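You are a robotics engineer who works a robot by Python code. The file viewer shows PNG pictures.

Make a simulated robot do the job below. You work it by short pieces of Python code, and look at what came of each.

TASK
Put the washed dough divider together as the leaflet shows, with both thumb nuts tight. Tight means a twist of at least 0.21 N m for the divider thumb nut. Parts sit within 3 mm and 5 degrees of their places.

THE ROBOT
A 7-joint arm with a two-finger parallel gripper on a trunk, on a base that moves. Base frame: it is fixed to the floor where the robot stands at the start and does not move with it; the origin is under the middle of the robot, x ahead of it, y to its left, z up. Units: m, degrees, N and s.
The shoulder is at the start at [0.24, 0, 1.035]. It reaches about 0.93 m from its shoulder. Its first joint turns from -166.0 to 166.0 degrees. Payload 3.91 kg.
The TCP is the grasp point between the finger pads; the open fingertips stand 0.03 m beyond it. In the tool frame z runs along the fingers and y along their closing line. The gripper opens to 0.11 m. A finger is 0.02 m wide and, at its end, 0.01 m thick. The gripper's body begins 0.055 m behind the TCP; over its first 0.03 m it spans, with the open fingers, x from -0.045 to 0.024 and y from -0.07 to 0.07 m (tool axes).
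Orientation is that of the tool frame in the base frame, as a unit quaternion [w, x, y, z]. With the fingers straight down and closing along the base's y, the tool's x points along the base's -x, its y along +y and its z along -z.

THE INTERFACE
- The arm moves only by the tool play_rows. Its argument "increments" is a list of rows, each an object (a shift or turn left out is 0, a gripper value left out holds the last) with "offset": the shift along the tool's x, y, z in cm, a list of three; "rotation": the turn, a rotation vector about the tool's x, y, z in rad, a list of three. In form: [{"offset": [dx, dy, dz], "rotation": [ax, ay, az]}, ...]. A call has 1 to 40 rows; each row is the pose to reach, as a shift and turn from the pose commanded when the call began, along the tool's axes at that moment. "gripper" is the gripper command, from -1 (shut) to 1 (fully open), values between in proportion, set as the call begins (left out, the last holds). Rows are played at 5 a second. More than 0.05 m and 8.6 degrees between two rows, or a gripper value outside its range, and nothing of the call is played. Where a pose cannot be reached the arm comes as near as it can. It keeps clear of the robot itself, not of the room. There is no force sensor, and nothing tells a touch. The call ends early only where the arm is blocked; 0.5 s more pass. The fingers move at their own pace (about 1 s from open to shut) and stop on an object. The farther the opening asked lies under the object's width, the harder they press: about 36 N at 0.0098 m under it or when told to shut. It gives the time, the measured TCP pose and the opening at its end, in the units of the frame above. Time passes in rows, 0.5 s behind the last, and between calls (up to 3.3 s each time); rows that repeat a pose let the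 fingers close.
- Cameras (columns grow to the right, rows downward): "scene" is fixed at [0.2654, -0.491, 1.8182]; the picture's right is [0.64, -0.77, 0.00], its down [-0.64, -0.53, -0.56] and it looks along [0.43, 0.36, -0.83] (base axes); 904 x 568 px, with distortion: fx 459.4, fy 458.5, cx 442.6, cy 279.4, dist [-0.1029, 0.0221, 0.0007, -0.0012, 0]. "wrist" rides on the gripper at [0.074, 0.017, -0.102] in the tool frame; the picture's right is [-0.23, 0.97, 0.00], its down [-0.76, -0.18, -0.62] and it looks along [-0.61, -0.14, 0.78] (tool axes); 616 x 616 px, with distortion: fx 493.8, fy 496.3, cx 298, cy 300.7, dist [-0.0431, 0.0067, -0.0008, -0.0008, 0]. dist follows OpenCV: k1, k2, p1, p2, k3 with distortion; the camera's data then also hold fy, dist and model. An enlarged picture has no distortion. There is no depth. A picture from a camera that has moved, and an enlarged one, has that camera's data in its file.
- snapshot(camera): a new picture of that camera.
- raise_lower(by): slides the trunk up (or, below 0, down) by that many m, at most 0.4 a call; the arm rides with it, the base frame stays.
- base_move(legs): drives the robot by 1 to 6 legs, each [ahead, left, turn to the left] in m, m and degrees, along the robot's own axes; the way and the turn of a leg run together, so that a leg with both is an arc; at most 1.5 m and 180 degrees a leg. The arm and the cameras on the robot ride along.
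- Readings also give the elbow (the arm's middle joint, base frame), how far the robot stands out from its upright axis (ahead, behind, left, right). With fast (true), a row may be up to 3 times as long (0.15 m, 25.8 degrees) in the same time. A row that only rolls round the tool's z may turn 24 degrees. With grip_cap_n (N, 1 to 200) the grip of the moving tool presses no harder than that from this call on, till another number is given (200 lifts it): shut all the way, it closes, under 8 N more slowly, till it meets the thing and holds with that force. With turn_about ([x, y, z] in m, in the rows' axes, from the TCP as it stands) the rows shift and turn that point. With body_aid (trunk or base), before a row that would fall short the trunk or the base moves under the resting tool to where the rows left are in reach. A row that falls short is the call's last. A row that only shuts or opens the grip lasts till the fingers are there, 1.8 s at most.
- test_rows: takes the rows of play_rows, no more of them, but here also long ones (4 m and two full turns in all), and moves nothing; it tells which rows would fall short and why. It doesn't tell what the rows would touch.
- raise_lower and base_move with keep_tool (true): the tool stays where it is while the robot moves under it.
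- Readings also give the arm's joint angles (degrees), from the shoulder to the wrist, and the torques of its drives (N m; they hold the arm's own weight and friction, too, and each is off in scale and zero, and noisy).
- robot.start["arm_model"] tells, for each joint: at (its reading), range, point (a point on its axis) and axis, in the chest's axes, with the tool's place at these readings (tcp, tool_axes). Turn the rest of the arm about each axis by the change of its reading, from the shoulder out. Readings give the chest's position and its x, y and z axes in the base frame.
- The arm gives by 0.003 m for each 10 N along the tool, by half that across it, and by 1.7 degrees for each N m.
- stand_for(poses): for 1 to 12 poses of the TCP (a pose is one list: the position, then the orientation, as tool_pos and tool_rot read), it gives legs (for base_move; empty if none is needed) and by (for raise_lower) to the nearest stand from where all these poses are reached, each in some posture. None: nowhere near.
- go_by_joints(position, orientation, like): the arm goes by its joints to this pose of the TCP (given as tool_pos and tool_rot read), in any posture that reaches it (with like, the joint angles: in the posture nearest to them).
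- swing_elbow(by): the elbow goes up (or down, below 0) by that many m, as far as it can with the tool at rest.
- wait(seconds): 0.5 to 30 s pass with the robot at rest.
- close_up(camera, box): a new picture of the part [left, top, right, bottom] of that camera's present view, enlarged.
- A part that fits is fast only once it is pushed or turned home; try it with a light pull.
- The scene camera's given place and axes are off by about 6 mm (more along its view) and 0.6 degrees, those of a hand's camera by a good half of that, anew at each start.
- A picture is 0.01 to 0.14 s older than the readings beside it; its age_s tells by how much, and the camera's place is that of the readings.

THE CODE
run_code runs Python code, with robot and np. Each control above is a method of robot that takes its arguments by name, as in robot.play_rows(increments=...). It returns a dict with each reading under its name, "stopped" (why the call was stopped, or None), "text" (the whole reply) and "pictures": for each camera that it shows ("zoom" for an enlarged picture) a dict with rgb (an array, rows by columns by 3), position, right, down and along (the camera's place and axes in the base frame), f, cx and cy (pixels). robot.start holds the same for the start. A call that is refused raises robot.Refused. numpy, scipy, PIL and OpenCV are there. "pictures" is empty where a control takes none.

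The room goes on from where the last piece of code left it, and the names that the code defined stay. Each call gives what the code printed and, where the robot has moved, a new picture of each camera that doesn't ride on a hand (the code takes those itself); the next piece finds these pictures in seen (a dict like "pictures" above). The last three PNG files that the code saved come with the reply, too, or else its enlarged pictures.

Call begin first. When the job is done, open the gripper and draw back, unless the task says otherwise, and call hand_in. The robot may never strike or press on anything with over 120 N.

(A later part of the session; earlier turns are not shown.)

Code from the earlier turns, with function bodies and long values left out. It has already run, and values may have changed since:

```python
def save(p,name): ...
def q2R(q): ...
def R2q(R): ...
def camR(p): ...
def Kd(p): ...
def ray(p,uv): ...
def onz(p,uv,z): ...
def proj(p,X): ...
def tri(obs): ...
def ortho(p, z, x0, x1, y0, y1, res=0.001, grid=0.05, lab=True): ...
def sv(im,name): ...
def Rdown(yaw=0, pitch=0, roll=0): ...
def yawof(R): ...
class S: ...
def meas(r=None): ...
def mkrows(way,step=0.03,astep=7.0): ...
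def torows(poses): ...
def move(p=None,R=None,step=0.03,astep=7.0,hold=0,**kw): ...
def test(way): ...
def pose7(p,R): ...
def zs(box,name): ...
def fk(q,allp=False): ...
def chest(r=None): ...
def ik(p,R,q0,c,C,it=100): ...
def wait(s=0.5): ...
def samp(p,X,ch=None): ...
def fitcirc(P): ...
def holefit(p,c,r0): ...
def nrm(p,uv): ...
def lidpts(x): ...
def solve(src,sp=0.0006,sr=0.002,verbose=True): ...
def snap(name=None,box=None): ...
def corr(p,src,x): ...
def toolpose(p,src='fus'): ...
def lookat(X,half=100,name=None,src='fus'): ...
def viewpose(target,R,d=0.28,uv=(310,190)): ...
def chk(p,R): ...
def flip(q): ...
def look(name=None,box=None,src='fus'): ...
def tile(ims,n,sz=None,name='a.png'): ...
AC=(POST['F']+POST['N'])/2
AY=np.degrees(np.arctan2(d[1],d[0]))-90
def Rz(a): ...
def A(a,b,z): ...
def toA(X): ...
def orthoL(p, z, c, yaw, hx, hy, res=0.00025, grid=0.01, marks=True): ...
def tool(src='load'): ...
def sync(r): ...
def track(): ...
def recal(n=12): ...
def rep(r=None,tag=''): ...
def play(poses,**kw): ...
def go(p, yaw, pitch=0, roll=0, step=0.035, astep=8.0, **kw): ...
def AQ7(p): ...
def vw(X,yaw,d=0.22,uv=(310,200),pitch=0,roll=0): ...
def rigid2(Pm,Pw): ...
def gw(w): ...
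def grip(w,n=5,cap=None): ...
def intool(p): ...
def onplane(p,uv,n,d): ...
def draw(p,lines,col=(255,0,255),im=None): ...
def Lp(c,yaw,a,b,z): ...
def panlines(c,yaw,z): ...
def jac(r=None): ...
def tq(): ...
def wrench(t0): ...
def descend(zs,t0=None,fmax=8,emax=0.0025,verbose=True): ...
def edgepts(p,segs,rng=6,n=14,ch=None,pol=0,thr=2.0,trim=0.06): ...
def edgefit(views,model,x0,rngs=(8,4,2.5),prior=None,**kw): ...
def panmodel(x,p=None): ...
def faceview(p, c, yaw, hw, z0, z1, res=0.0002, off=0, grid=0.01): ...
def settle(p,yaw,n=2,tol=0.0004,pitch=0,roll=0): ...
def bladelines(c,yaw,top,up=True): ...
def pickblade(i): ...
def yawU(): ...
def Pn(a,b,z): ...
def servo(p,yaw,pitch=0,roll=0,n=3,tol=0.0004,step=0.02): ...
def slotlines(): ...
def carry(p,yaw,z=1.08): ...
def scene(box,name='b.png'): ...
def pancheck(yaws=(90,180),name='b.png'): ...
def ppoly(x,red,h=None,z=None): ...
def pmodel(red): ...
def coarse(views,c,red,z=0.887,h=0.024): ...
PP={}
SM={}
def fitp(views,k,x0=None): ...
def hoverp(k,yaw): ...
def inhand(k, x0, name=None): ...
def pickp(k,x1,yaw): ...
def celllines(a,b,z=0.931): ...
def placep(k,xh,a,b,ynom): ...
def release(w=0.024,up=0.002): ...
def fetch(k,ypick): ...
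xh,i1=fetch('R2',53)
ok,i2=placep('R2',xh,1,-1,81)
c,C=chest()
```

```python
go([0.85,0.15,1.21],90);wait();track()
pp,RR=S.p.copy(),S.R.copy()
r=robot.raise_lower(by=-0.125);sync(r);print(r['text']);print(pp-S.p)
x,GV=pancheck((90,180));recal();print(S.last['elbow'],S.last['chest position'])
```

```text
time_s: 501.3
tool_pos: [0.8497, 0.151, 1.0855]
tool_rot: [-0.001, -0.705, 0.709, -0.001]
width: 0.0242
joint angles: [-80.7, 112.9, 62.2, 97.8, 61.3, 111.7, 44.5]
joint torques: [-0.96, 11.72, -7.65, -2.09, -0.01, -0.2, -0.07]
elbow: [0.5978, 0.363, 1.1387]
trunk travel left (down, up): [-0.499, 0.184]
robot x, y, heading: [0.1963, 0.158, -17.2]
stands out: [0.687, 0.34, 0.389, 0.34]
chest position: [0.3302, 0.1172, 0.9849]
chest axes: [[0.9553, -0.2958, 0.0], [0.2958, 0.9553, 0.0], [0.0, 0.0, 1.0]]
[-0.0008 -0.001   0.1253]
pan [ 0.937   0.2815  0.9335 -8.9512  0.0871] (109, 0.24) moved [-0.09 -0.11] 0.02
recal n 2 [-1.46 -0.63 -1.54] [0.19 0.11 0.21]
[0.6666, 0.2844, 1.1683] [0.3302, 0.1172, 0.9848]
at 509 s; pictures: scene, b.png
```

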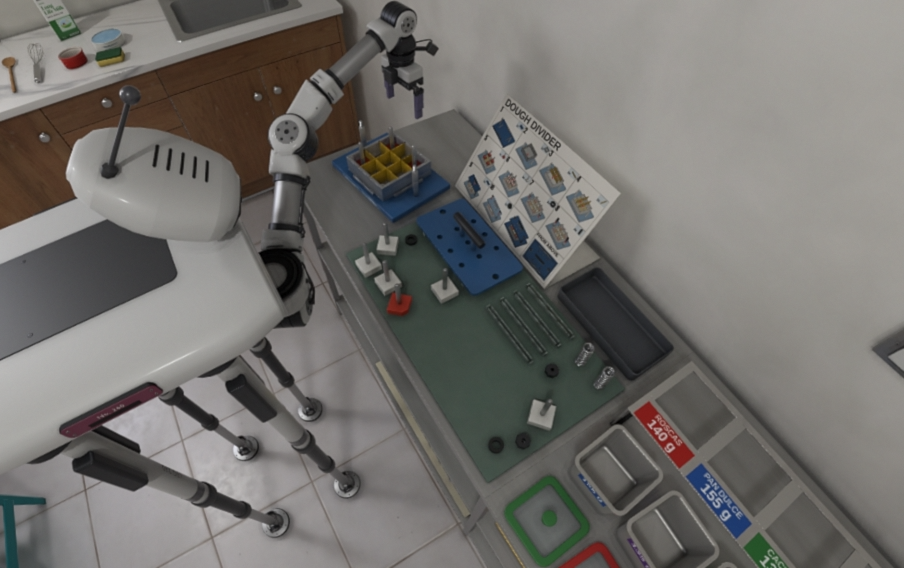

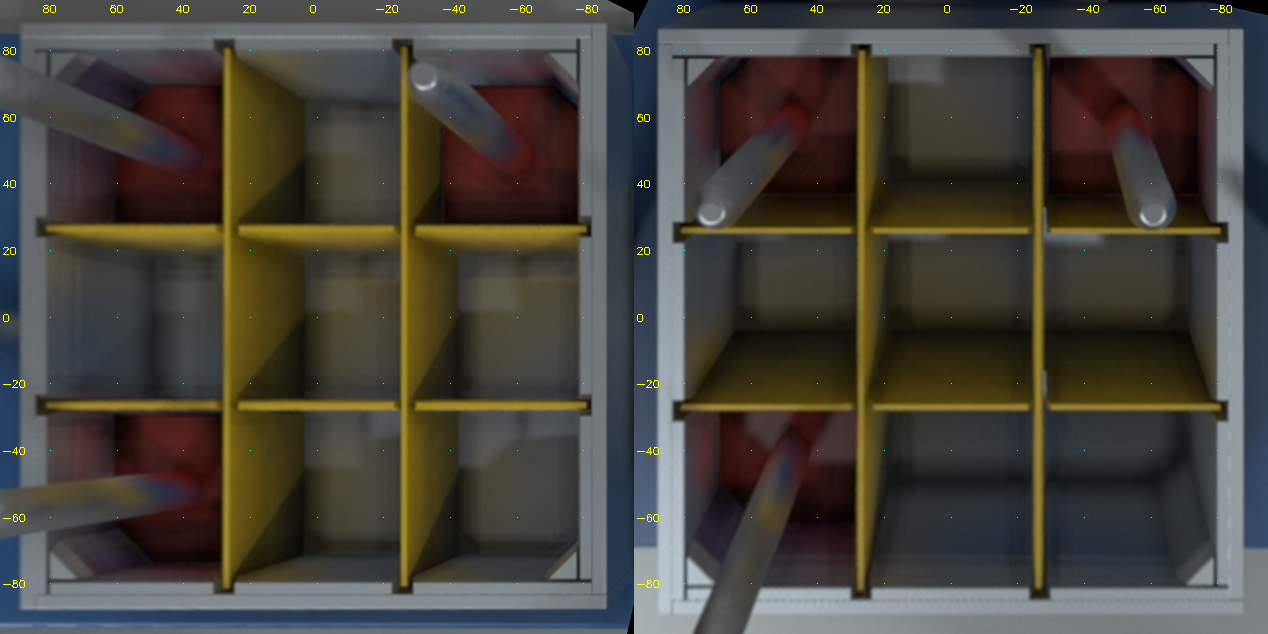

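```python
def pickp(k,x1,yaw):
    g=np.array([x1[0],x1[1],0.952]);grip(0.03,4)
    servo(g+[0,0,0.03],yaw,n=2);move(S.p-[0,0,0.03],step=0.01);wait();rep()
    print(grip(0,7));t,R=tool()
    d=Rz(-yawof(R))@(x1[:3]-t);x0=np.array([d[0],d[1],0.5*(d[2]-0.063),x1[3]-yawof(R),0.02425])
    move(S.p+[0,0,0.015],step=0.005);move(S.p+[0,0,0.125],step=0.025);wait()
    x,e,im=inhand(k,x0);print('expected',x0*[1e3,1e3,1e3,1,1e3],'in hand',x*[1e3,1e3,1e3,1,1e3],e,'elbow',S.last['elbow']);x[0]=0.7*x[0]+0.3*x0[0];return x,im
go([0.80,0.08,1.08],120);wait();track()
print(test([([PP['R1'][0],PP['R1'][1],1.05],Rdown(118)),([PP['R1'][0],PP['R1'][1],0.952],Rdown(118))]))
xh,i1=fetch('R1',118)
ok,i2=placep('R1',xh,-1,-1,81);tile(i1+i2,4,460);print(ok)
```

```text
every row is in reach
recal n 4 [ 0.85 -0.23  0.32] [-0.01  0.01  0.11]
R1 hover fit [  0.6268  -0.0548   0.889  207.9407   0.0243] (53, 0.24) diff [-0.05  0.17] -0.12
 t=516 [ 0.6282 -0.054   1.0114] err [0.5 1.3 1.1] rerr [-0.   -0.02  0.13] yaw 118.3 w 0.0602 q [-64, 115, 51, 135, 45, 96, -38] 
servo 1 err [ 1.  -0.1  0.8] [-0.01  0.02  0.01]
 t=522 [ 0.6267 -0.0558  0.9536] err [-0.4  0.   1.6] rerr [-0.09  0.06 -0.19] yaw 117.9 w 0.0304 q [-61, 109, 58, 142, 53, 93, -42] 
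0.0113
Traceback (most recent call last):
  File "code55", line 8, in pickp
    x,e,im=inhand(k,x0);print('expected',x0*[1e3,1e3,1e3,1,1e3],'in hand',x*[1e3,1e3,1e3,1,1e3],e,'elbow',S.last['elbow']);x[0]=0.7*x[0]+0.3*x0[0];return x,im
           ~~~~~~^^^^^^
  File "code49", line 19, in inhand
    x,e=edgefit([q],m,x0,rngs=(10,5,3),ch=[1,0,0],trim=0.1,prior=lambda x:np.array([(x[4]-0.02425)*2e4,(x[2]-x0[2])*2e4]))
        ~~~~~~~^^^^^^^^^^^^^^^^^^^^^^^^^^^^^^^^^^^^^^^^^^^^^^^^^^^^^^^^^^^^^^^^^^^^^^^^^^^^^^^^^^^^^^^^^^^^^^^^^^^^^^^^^^^
  File "code34", line 31, in edgefit
    s=least_squares(res,x,loss='soft_l1' if rng>3 else 'cauchy',f_scale=1.0,x_scale='jac');x=s.x
  File "code34", line 27, in res
    sg=model(x,p);X=np.array([np.array(sg[k][0])*(1-t)+np.array(sg[k][1])*t for k,t,_,_ in e])
                                       ~~^^^
IndexError: list index out of range
at 527 s; pictures: scene, 685_zoom.png, 699_zoom.png
```

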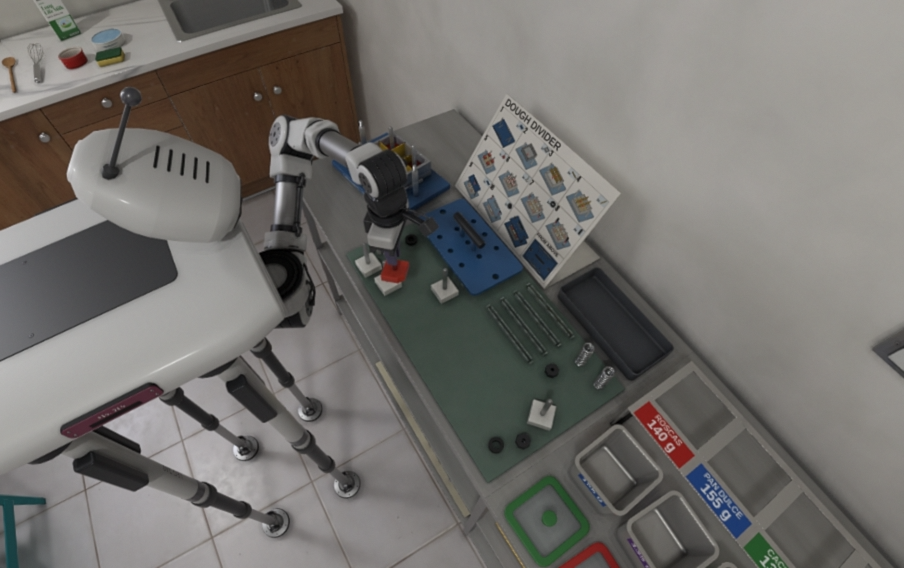

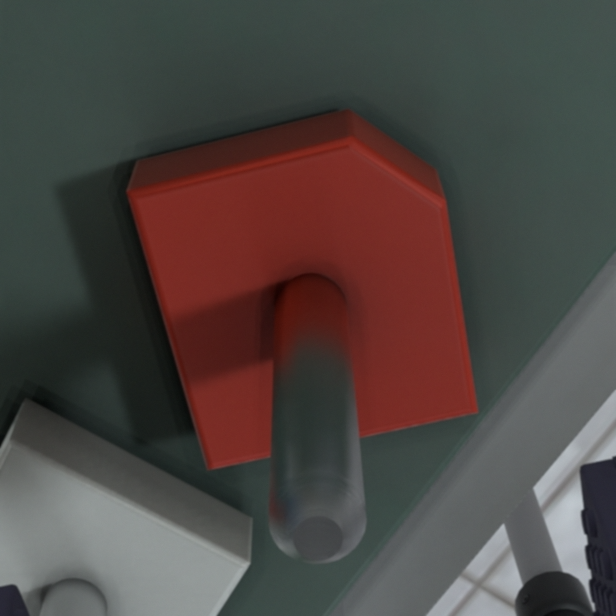

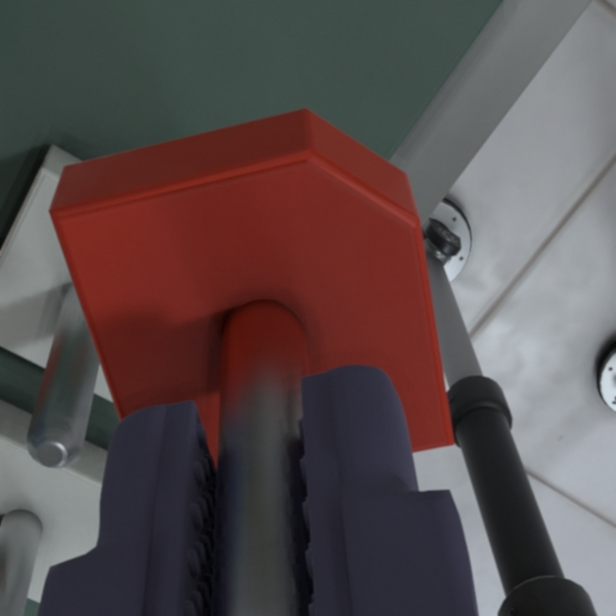

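```python
def inhand(k,x0,name=None):
    p=look(None,[200,60,440,300],'load');q=intool(p);R0=Rdown(0)
    q['position']=R0@q['position']
    for a in('right','down','along'): q[a]=R0@q[a]
    red=k[0]=='R';k90=90*np.round(x0[3]/90)
    P=np.array(ppoly([0,0,0,k90,0.02425],red));SG=[]
    for i in range(4):
        a,b=P[i].copy(),P[i+1].copy()
        if (a[0]+b[0])/2>0.015: continue
        a[0]=min(a[0],-0.002);b[0]=min(b[0],-0.002);SG.append((a/0.02425,b/0.02425))
    def m(x,p):
        R=Rz(x[3]-k90);return [(x[:3]+R@a*x[4],x[:3]+R@b*x[4]) for a,b in SG]
    x,e=edgefit([q],m,x0,rngs=(10,5,3),ch=[1,0,0],trim=0.1,prior=lambda x:np.array([(x[4]-0.02425)*2e4,(x[2]-x0[2])*2e4]))
    return x,e,draw(q,[ppoly(x,red)])
xh,e,im=inhand('R1',np.array([0.0005,0,-0.0638,90.0,0.02425]));print(xh*[1e3,1e3,1e3,1,1e3],e)
sv(im,'a.png')
```

```text
[  1.4291  -0.0009 -63.8001  89.3267  24.2493] (44, 0.22)
at 527 s; pictures: a.png
```

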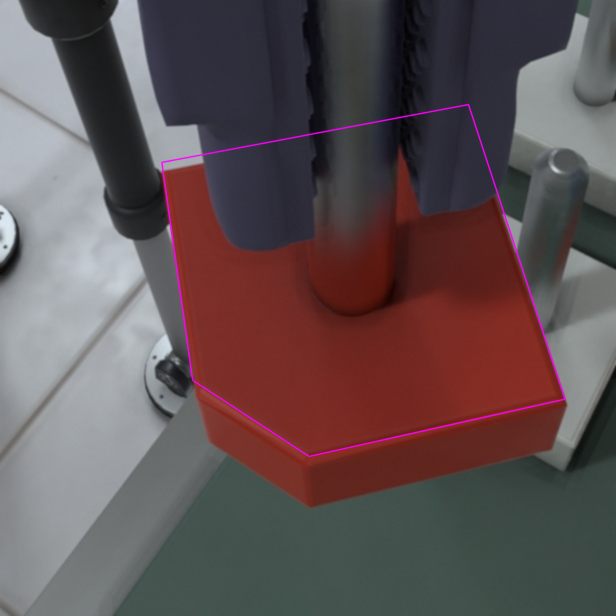

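```python
def inhand(k,x0,name=None):
    p=look(None,[200,60,440,300],'load');q=intool(p);R0=Rdown(0)
    q['position']=R0@q['position']
    for a in('right','down','along'): q[a]=R0@q[a]
    red=k[0]=='R';k90=90*np.round(x0[3]/90)
    P=np.array(ppoly([0,0,0,k90,0.02425],red));SG=[]
    for i in range(4):
        a,b=P[i].copy(),P[i+1].copy();mx=(a[0]+b[0])/2
        if mx>0.015: continue
        if mx<-0.015: a[2]=b[2]=-0.0185
        elif a[1]>0: continue
        a[0]=min(a[0],-0.002);b[0]=min(b[0],-0.002);SG.append((a,b))
    def m(x,p):
        R=Rz(x[3]-k90);return [(x[:3]+R@a,x[:3]+R@b) for a,b in SG]
    x,e=edgefit([q],m,x0,rngs=(10,5,3),ch=[1,-.5,-.5] if red else [1,0,0],trim=0.1,n=20,prior=lambda x:np.array([(x[4]-0.02425)*2e4,(x[2]-x0[2])*2e4,x[1]*1e4]))
    return x,e,draw(q,[ppoly(x,red)]+[list(s) for s in m(x,q)])
xh,e,im=inhand('R1',np.array([0.0005,0,-0.0638,90.0,0.02425]));print(xh*[1e3,1e3,1e3,1,1e3],e)
sv(im,'a.png')
```

```text
[  0.5822   0.2594 -63.802   89.7914  24.25  ] (43, 0.04)
at 527 s; pictures: a.png
```

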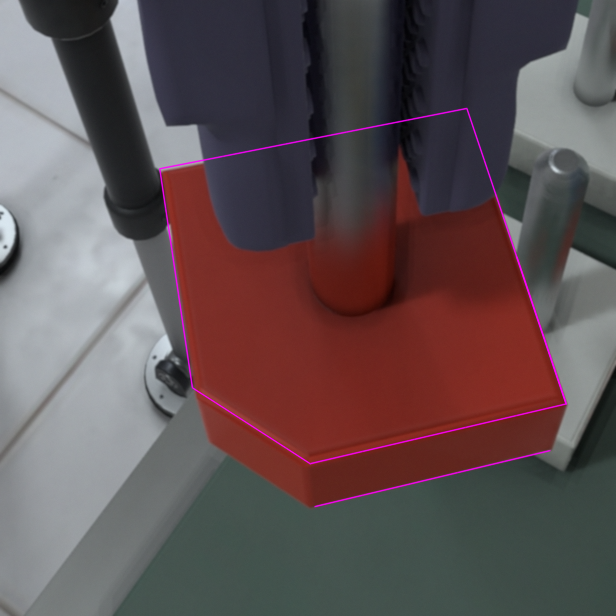

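```python
xh[1]=0.0001
ok,i2=placep('R1',xh,-1,-1,81);tile(i2,2,460);print(ok)
```

```text
place yaw 81.23855910639891
STOPPED time_s: 529.4
tool_pos: [0.7948, 0.1447, 1.1098]
tool_rot: [-0.001, 0.726, -0.688, 0.0]
width: 0.0113
joint angles: [-84.5, 113.0, 54.3, 103.6, 56.0, 115.5, 35.2]
joint torques: [-0.52, 10.93, -7.25, -3.54, -0.17, 0.0, 0.04]
elbow: [0.5738, 0.3722, 1.1421]
out of reach, approached as far as the arm can: row 8 (row 8: the arm would meet the robot's body; short by 0.019 m and 2.0 degrees)
joints allow a turn about the tool's z of: [130.0, 0.0]
trunk travel left (down, up): [-0.499, 0.184]
robot x, y, heading: [0.1964, 0.158, -17.2]
stands out: [0.638, 0.34, 0.393, 0.34]
chest position: [0.3299, 0.1159, 0.9843]
chest axes: [[0.9553, -0.2958, 0.0], [0.2958, 0.9553, 0.0001], [0.0, -0.0001, 1.0]]
 t=529 [0.7965 0.1447 1.1102] err [-80.  -92.3   0.2] rerr [ 0.07 -0.08 11.83] yaw 93.1 w 0.0113 q [-84, 113, 54, 104, 56, 116, 35] 
Traceback (most recent call last):
  File "code50", line 11, in placep
    carry(tgt,yaw,1.11);servo(tgt,yaw,step=0.015)
    ~~~~~^^^^^^^^^^^^^^
  File "code37", line 20, in carry
    go([p[0],p[1],max(z,p[2])],yaw)
    ~~^^^^^^^^^^^^^^^^^^^^^^^^^^^^^
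  File "code25", line 46, in go
    return play(poses,**kw)
  File "code25", line 35, in play
    print('STOPPED',r['text']); rep(); sync(r); raise RuntimeError('stopped: '+str(r['stopped']))
                                                ^^^^^^^^^^^^^^^^^^^^^^^^^^^^^^^^^^^^^^^^^^^^^^^^^
RuntimeError: stopped: None
at 529 s; pictures: scene
```

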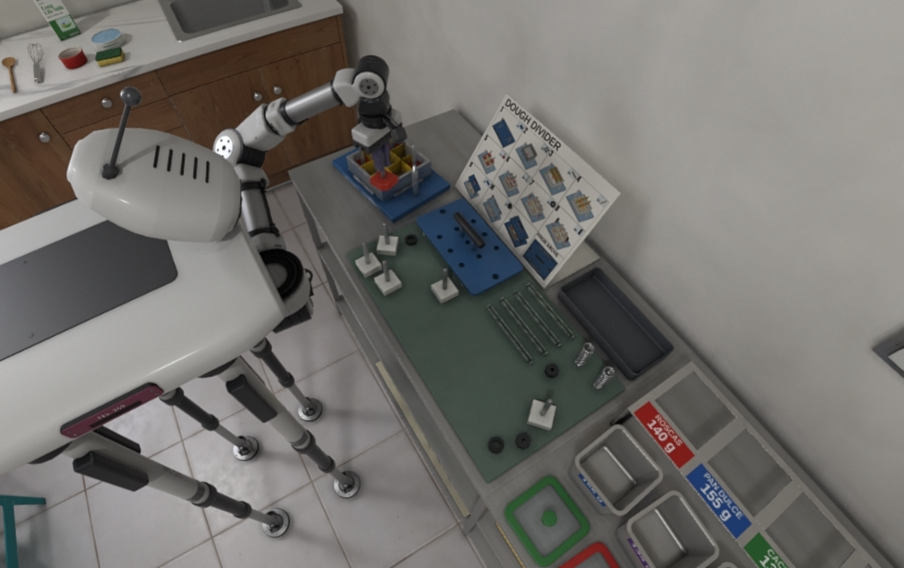

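```python
def trunk(zc):
    by=zc-S.last['chest position'][2];r=robot.raise_lower(by=float(by),keep_tool=True);sync(r);print('trunk',r['chest position'],r['stopped'],r['tool_pos'])
trunk(1.105)
go([0.84,0.19,1.11],88);wait();track();go([0.87,0.22,1.11],84);wait();track();recal()
ok,i2=placep('R1',xh,-1,-1,81);tile(i2,2,460);print(ok)
```

```text
trunk [0.33, 0.1168, 1.1035] None [0.7963, 0.1435, 1.1096]
recal n 2 [-0.54  0.78  0.07] [0.13 0.07 0.12]
place yaw 81.23855910639891
servo 2 err [ 0.2 -0.3 -0.6] [ 0.16  0.1  -0.07]
hit True cmd z 0.9690 z 0.9731
 t=547 [0.877  0.2366 0.9731] err [ 1.1 -0.7  4.1] rerr [ 0.02 -0.13 -0.26] yaw 81.2 w 0.0113 q [-90, 99, 86, 108, 80, 91, 63] 
True
at 547 s; pictures: scene, a.png
```

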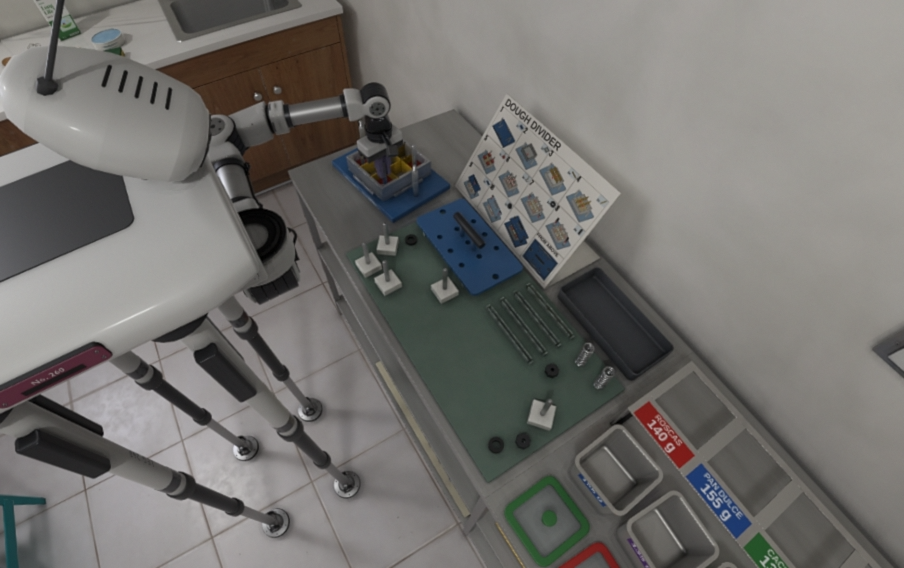

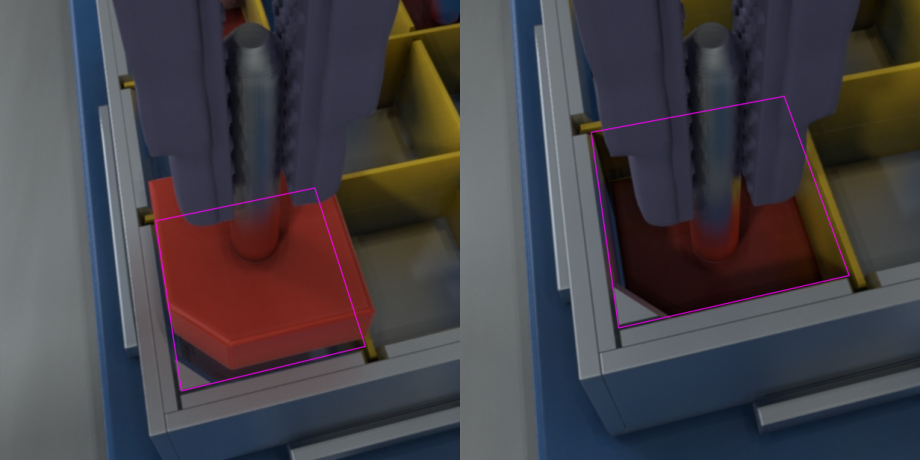

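```python
release(up=0.003)
go([0.80,0.0,1.06],60)
xh,i1=fetch('W5',21)
ok,i2=placep('W5',xh,0,0,81);tile(i1+i2,4,460);print(ok)
```

```text
recal n 3 [ 0.36 -0.33  0.02] [ 0.02 -0.08  0.03]
W5 hover fit [ 0.6248 -0.4634  0.889  21.4357  0.0243] (53, 0.2) diff [0.6 0.8] -0.06
 t=559 [ 0.6244 -0.465   1.0112] err [-0.2 -0.5  1.1] rerr [ 0.03 -0.17  0.05] yaw 21.6 w 0.0601 q [12, 105, 91, 80, 75, 92, 49] 
servo 1 err [-0.6  0.7  0.9] [-0.36  0.09  0.02]
 t=566 [ 0.6251 -0.4634  0.9536] err [-1.2 -0.1  1.6] rerr [-0.38 -0.28  0.12] yaw 21.6 w 0.03 q [11, 101, 94, 83, 79, 87, 48] 
0.0112
expected [ -0.2153   0.1322 -63.8412  -0.155   24.25  ] in hand [ -0.2027   0.1616 -63.8439  -0.1665  24.25  ] (43, 0.03) elbow [0.6984, -0.1155, 1.232]
place yaw 81.19649182107113
servo 2 err [-0.5  0.4 -1.2] [-0.03 -0.12  0.39]
hit True cmd z 0.9710 z 0.9730
 t=589 [0.937  0.2812 0.973 ] err [ 0.9 -1.2  2. ] rerr [-0.23 -0.26 -0.32] yaw 81.0 w 0.0112 q [-84, 96, 85, 92, 84, 95, 74] 
True
at 589 s; pictures: scene, a.png
```

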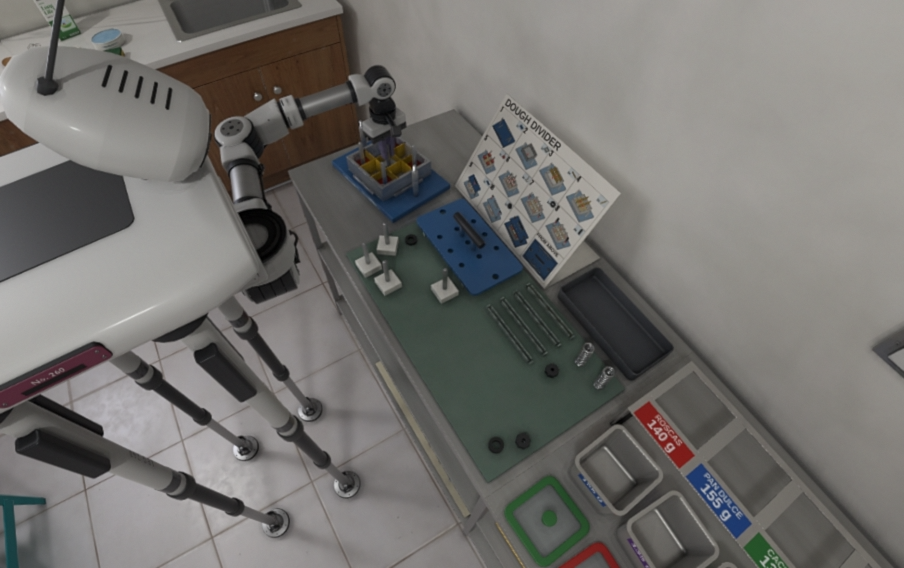

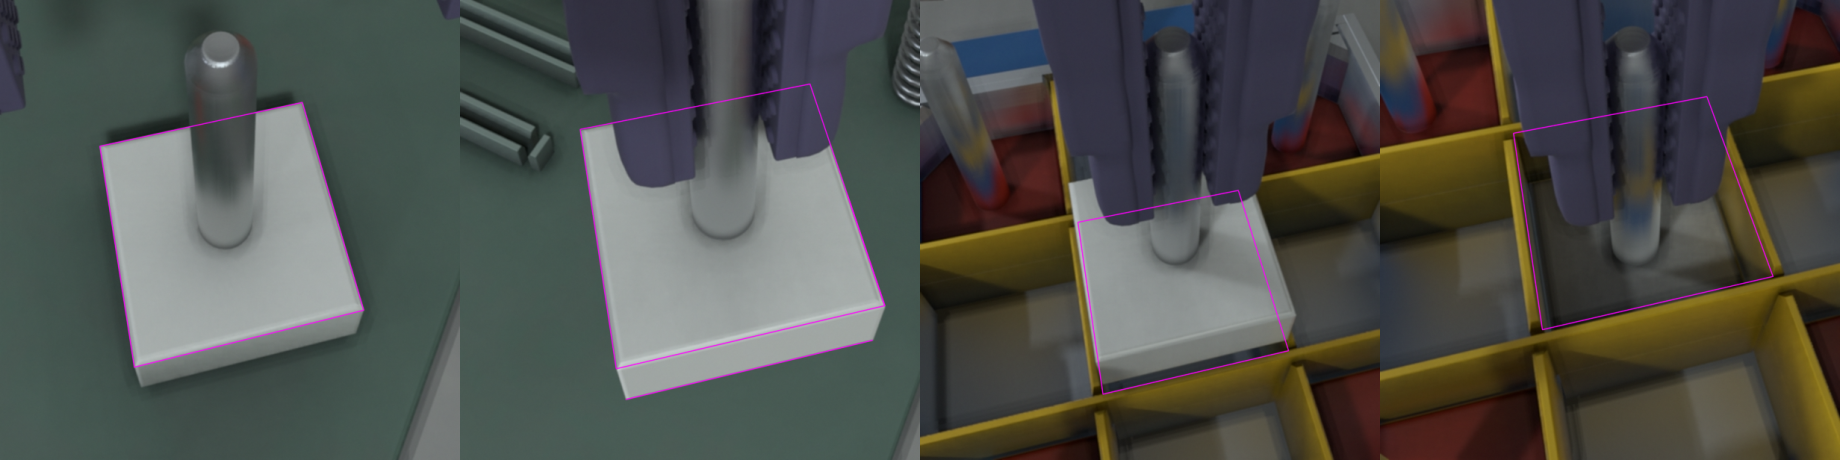

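```python
release()
xh,i1=fetch('W4',72)
ok,i2=placep('W4',xh,1,0,81);tile(i1+i2,4,400);print(ok)
assert ok
release()
xh,i3=fetch('W3',125)
ok,i4=placep('W3',xh,0,1,81);tile(i1+i2+i3+i4,4,400);print(ok)
```

```text
recal n 4 [-0.23  0.05  0.32] [-0.04 -0.07 -0.06]
W4 hover fit [ 0.7286 -0.1089  0.889  71.2153  0.0243] (52, 0.03) diff [0.13 0.06] -0.57
 t=599 [ 0.7276 -0.1088  1.0112] err [-0.7  0.1  0.9] rerr [-0.13 -0.2  -0.18] yaw 71.5 w 0.0602 q [-52, 108, 79, 129, 70, 87, 13] 
servo 1 err [-0.3  0.2  0.1] [-0.08  0.09 -0.1 ]
 t=606 [ 0.7285 -0.1088  0.9525] err [-0.3 -0.2  0.5] rerr [-0.01 -0.14 -0.08] yaw 71.7 w 0.0302 q [-51, 104, 87, 131, 77, 83, 12] 
0.0113
expected [ -0.1118  -0.0898 -63.2626  -0.4764  24.25  ] in hand [  0.1271   0.063  -63.2653  -0.5206  24.25  ] (43, 0.02) elbow [0.7112, 0.2503, 1.254]
place yaw 81.55061831270035
servo 2 err [-0.6  0.  -0.3] [-0.25 -0.22 -0.27]
hit True cmd z 0.9710 z 0.9731
 t=627 [0.9892 0.2736 0.9731] err [-0.  -1.1  2.1] rerr [-0.16 -0.38 -0.14] yaw 81.3 w 0.0113 q [-76, 97, 87, 80, 84, 94, 77] 
True
recal n 5 [-0.21 -0.26 -0.18] [-0.05 -0.02  0.05]
W3 hover fit [ 0.7372  0.0927  0.889  34.5721  0.0242] (53, 0.02) diff [-0.19 -0.21] -0.22
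 t=636 [0.7367 0.0919 1.0096] err [-0.4 -0.8 -0.2] rerr [-0.19 -0.06  0.19] yaw 125.0 w 0.0602 q [-90, 106, 75, 137, 68, 88, -11] 
servo 1 err [-0.6  0.3  0.6] [ 0.17  0.2  -0.1 ]
 t=642 [0.7373 0.0921 0.9522] err [-0.  -0.7  0.2] rerr [-0.07 -0.06 -0.2 ] yaw 124.7 w 0.03 q [-89, 103, 85, 139, 78, 84, -12] 
0.0111
expected [  0.4636  -0.7162 -63.0457 -90.1169  24.25  ] in hand [ -0.0077   0.2844 -63.0477 -90.1113  24.25  ] (43, 0.05) elbow [0.55, 0.3966, 1.2459]
place yaw 81.14125601863216
servo 2 err [ 0.  -0.3 -0. ] [ 0.16 -0.15  0.18]
hit True cmd z 0.9710 z 0.9721
 t=663 [0.9461 0.3333 0.9721] err [ 1.2 -0.4  1.1] rerr [-0.01 -0.06  0.07] yaw 81.3 w 0.0111 q [-85, 95, 85, 85, 85, 95, 81] 
True
at 663 s; pictures: scene, a.png
```

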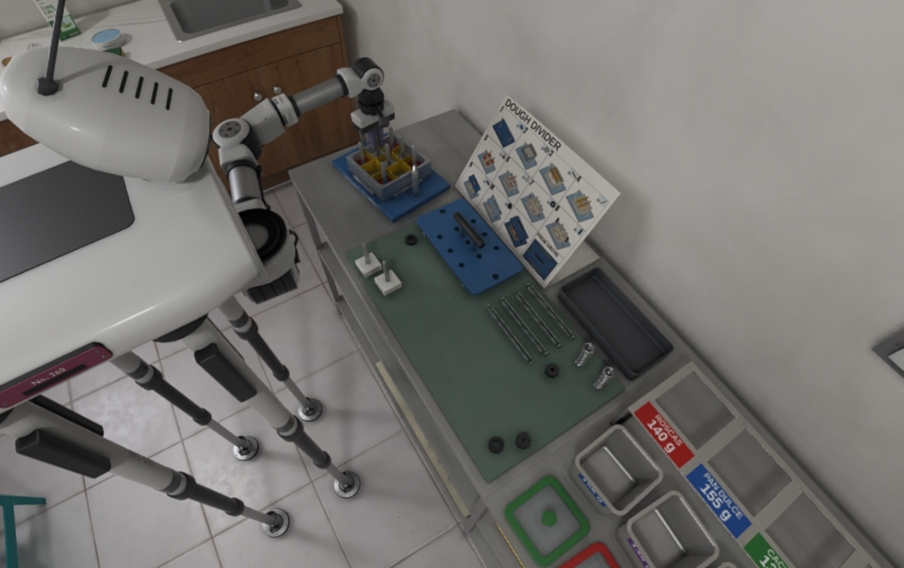

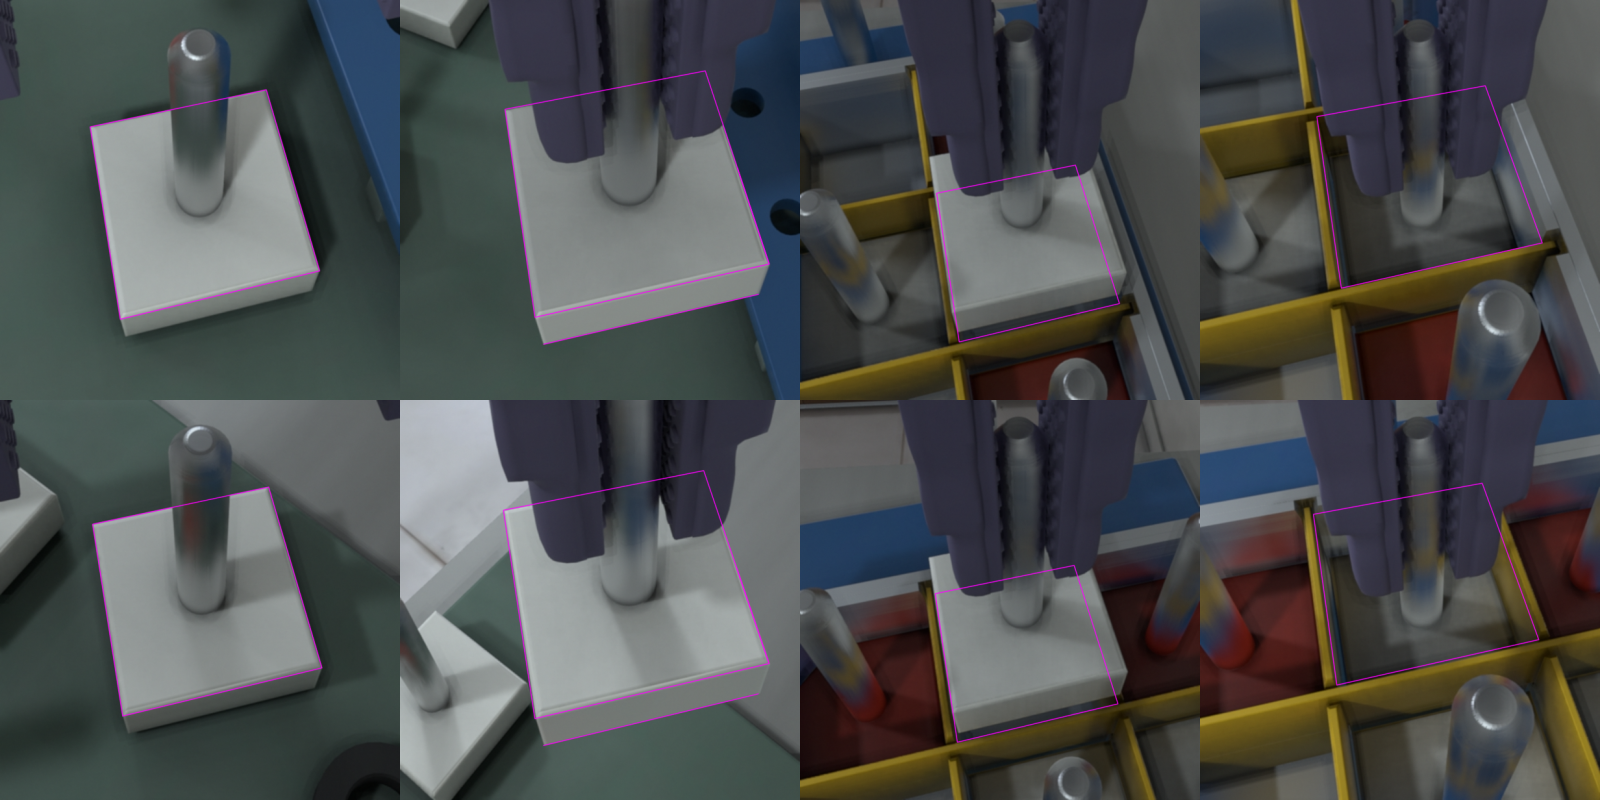

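```python
release()
go([0.78,0.08,1.08],120);wait();track()
for k in('W1','W2'):
    for y in(75,165):
        print(k,y,test([([PP[k][0],PP[k][1],1.09],Rdown(y)),([PP[k][0],PP[k][1],1.07],Rdown(y)),([PP[k][0],PP[k][1],1.12],Rdown(y)),([PP[k][0],PP[k][1],1.16],Rdown(y))]))
```

```text
W1 75 every row is in reach
W1 165 every row is in reach
W2 75 every row is in reach
W2 165 every row is in reach
at 669 s; pictures: scene
```

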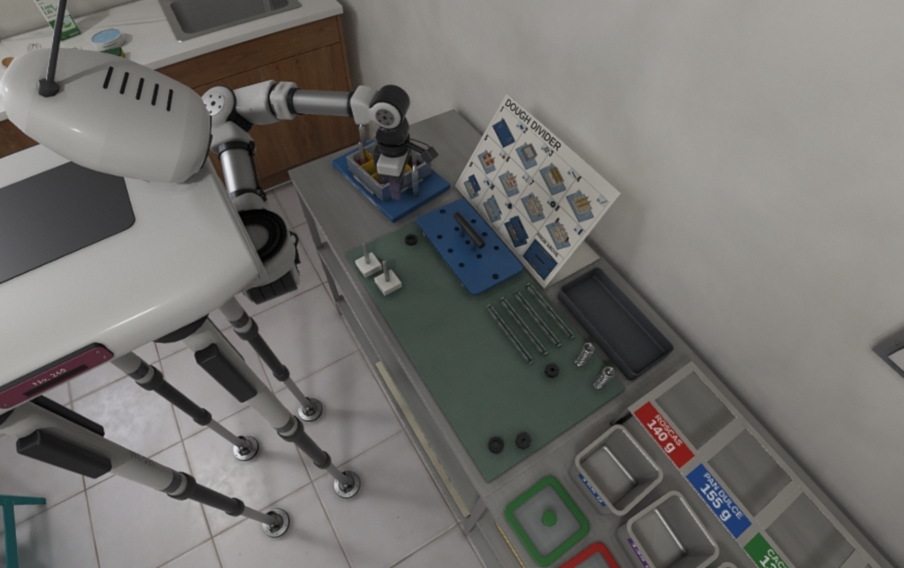

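```python
def fetchnear(k,ypick):
    x=PP[k];yaw=x[3]+90*np.round((ypick-x[3])/90)
    go([x[0],x[1],1.135],yaw);grip(0.06,5)
    sync(robot.raise_lower(by=-0.125));wait();rep()
    go([x[0],x[1],1.01],yaw);wait();track();p=lookat([x[0],x[1],0.889],110,None,'load')
    x1,e=fitp([p],k);print(k,'hover fit',x1,e,'diff',np.round((x1[:2]-x[:2])*1000,2),round(x1[3]-x[3],2));assert np.linalg.norm(x1[:2]-x[:2])<0.002
    im1=draw(p,[ppoly(x1,False)])
    g=np.array([x1[0],x1[1],0.952]);grip(0.03,4)
    servo(g+[0,0,0.03],yaw,n=3);track();dz=tool()[0][2]-0.952;move(S.p-[0,0,dz],step=0.01);wait();rep()
    print(grip(0,7));t,R=tool()
    d=Rz(-yawof(R))@(x1[:3]-t);x0=np.array([d[0],d[1],0.5*(d[2]-0.063),x1[3]-yawof(R),0.02425])
    move(S.p+[0,0,0.015],step=0.005);move(S.p+[0,0,0.03],step=0.02)
    sync(robot.raise_lower(by=1.105-S.last['chest position'][2]));wait();rep()
    go([0.74,0.08,1.12],yaw);wait();track()
    xh,e,im=inhand(k,x0);print('expected',x0*[1e3,1e3,1e3,1,1e3],'in hand',xh*[1e3,1e3,1e3,1,1e3],e);xh[0]=0.7*xh[0]+0.3*x0[0]
    go([0.82,0.17,1.11],80);wait();track();go([0.87,0.25,1.11],80);wait();track();recal()
    return xh,[im1,im]
xh,i1=fetchnear('W2',75);tile(i1,2,400)
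```

```text
t=675 [0.6617 0.0875 1.0097] err [ 0.3  0.2 -0.5] rerr [-0.02  0.01  0.03] yaw 74.9 w 0.0601 q [-93, 106, 48, 136, 47, 104, 32] 
W2 hover fit [ 0.6605  0.0858  0.889  74.6406  0.0243] (53, 0.08) diff [-0.59 -0.11] -0.56
servo 2 err [-0.5 -0.1 -0.7] [-0.28  0.02 -0.31]
 t=683 [0.6596 0.0861 0.9528] err [-0.1  0.6  0.1] rerr [ 0.01 -0.05  0.12] yaw 74.9 w 0.0302 q [-93, 102, 54, 143, 54, 99, 31] 
0.0109
 t=689 [0.6602 0.0856 1.1217] err [-0.1  0.3  0.2] rerr [ 0.05  0.01 -0.  ] yaw 74.9 w 0.0109 q [-93, 106, 48, 138, 48, 103, 32] 
expected [  0.1628  -1.2124 -63.4169  -0.2009  24.25  ] in hand [  0.7439   0.1339 -63.4198  -0.3315  24.25  ] (43, 0.01)
recal n 3 [-1.08  0.47  1.88] [ 0.22 -0.03  0.11]
at 694 s; pictures: scene, a.png
```

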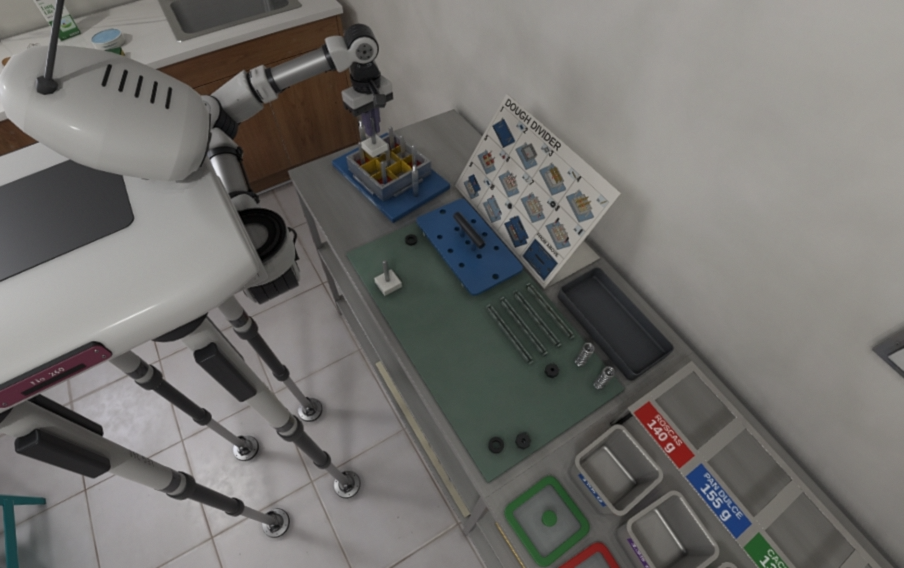

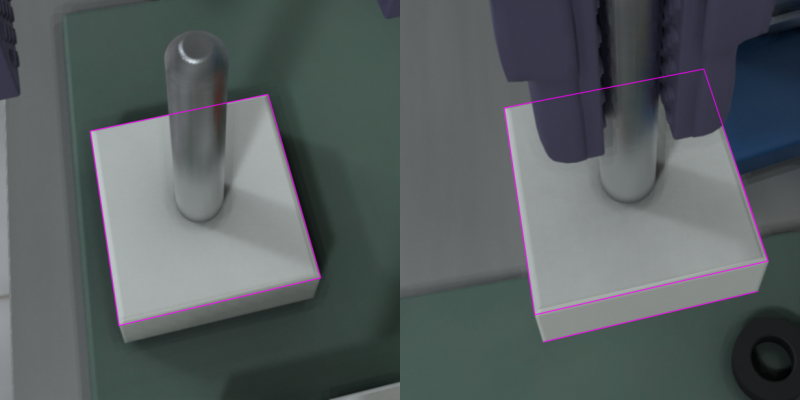

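```python
ok,i2=placep('W2',xh,-1,0,81);tile(i2,2,400);print(ok)
assert ok
release()
go([0.78,0.08,1.12],80);wait();track()
xh,i3=fetchnear('W1',75)
ok,i4=placep('W1',xh,0,-1,81);tile(i2+i3+i4,3,400);print(ok)
```

```text
place yaw 81.36146609197934
servo 0 err [-0.2 -0.3 -0.9] [0.1  0.06 0.09]
hit True cmd z 0.9690 z 0.9718
 t=706 [0.8849 0.2895 0.9718] err [0.1 0.3 2.8] rerr [-0.18  0.17  0.04] yaw 81.4 w 0.0109 q [-93, 97, 85, 102, 82, 94, 71] 
True
 t=718 [0.6539 0.0118 1.0106] err [-0.2  0.2 -0.6] rerr [ 0.01  0.06 -0.02] yaw 74.8 w 0.0603 q [-79, 113, 50, 136, 45, 98, 20] 
W1 hover fit [ 0.6546  0.0113  0.889  74.3836  0.0244] (53, 0.11) diff [-0.15  0.07] -0.22
servo 2 err [ 0.4 -0.2 -0.8] [ 0.32 -0.    0.24]
 t=726 [0.6553 0.0106 0.9521] err [ 1.  -1.  -0.7] rerr [ 0.02  0.14 -0.05] yaw 74.8 w 0.0304 q [-79, 110, 57, 142, 52, 93, 18] 
0.011
 t=732 [0.6539 0.0113 1.1207] err [-0.1 -0.1  0.4] rerr [-0.02 -0.04 -0.07] yaw 74.7 w 0.011 q [-80, 112, 51, 138, 47, 97, 20] 
expected [  0.0341   0.7404 -63.1399  -0.3071  24.25  ] in hand [ -0.1098   0.0133 -63.1407  -0.4608  24.25  ] (43, 0.04)
recal n 3 [ 0.31 -0.01  0.43] [0.16 0.16 0.03]
place yaw 81.4907820266167
servo 2 err [-0.1 -0.3 -0.3] [ 0.4   0.04 -0.04]
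hit True cmd z 0.9690 z 0.9720
 t=751 [0.9292 0.2292 0.972 ] err [ 0.2 -0.9  3. ] rerr [-0.09 -0.2  -0.02] yaw 81.5 w 0.011 q [-82, 98, 86, 98, 82, 92, 66] 
True
at 751 s; pictures: scene, a.png
```

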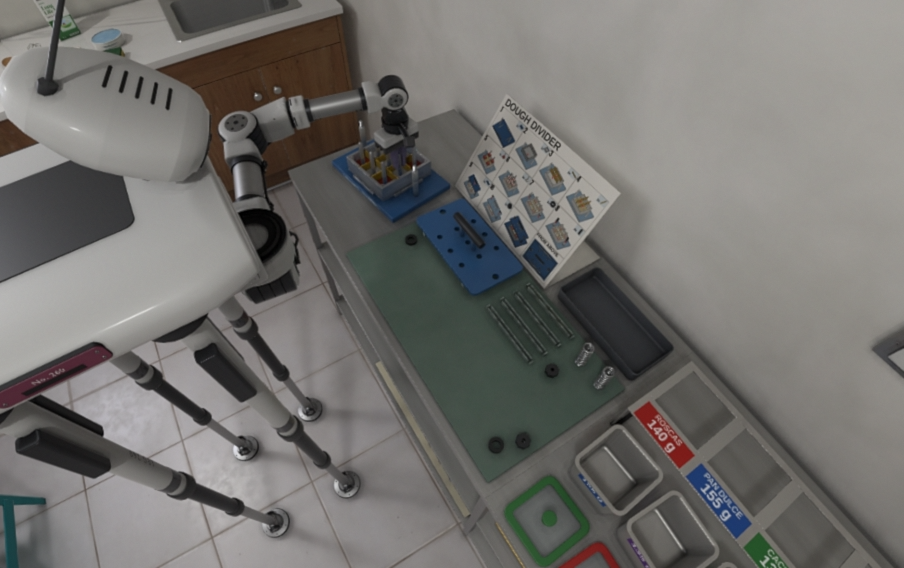

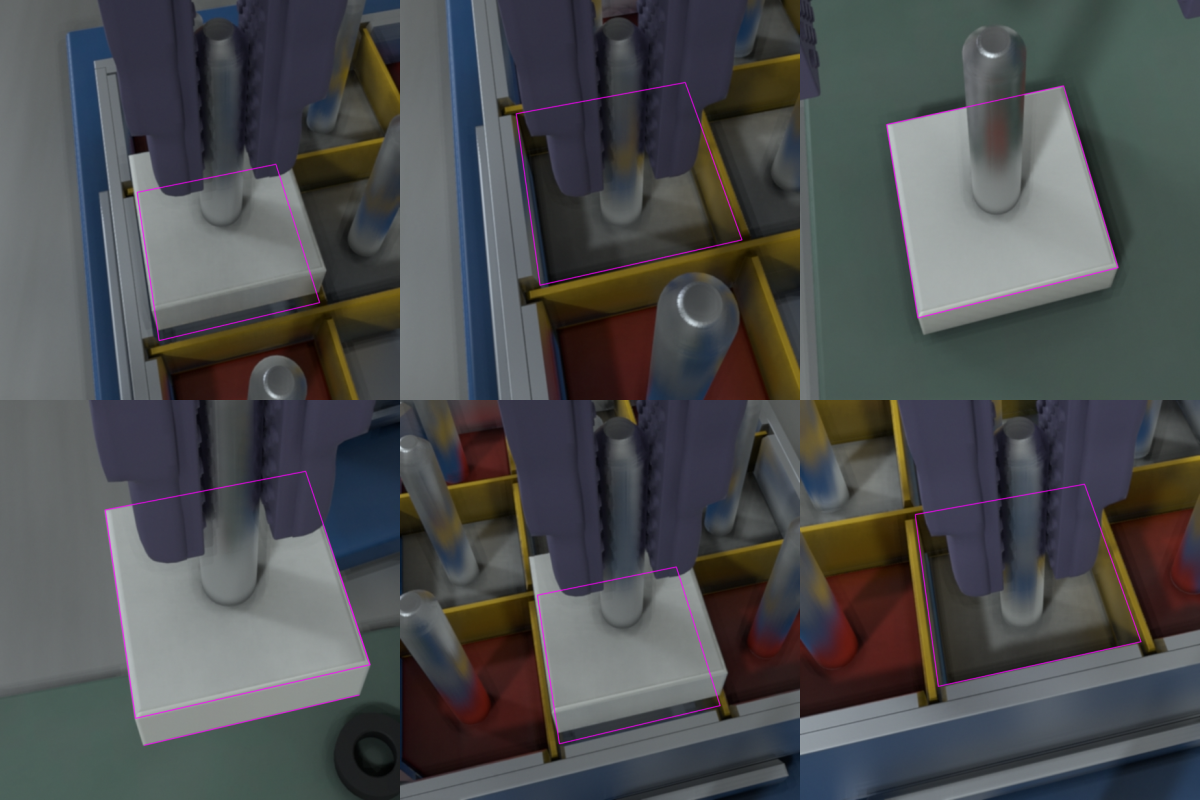

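```python
release()
go([S.p[0],S.p[1],1.12],81);grip(0.11,5)
SV=[]
for y in(90,180):
    vw(A(0,0,0.97),AY+y,0.32,(310,190));SV.append(look(None,[110,0,510,400]))
recal()
sv(np.hstack([orthoL(z,0.987,AC,AY,0.075,0.075,0.00025,0.0265) for z in SV]),'b.png')
RA=[]
for y in(160,70):
    vw(SM['ringA'],y,0.24,(310,170));RA.append(lookat(SM['ringA'],55))
tile(RA,2)
```

```text
recal n 5 [ 0.11 -0.38 -0.28] [-0.09  0.03 -0.09]
at 769 s; pictures: scene, b.png, a.png
```

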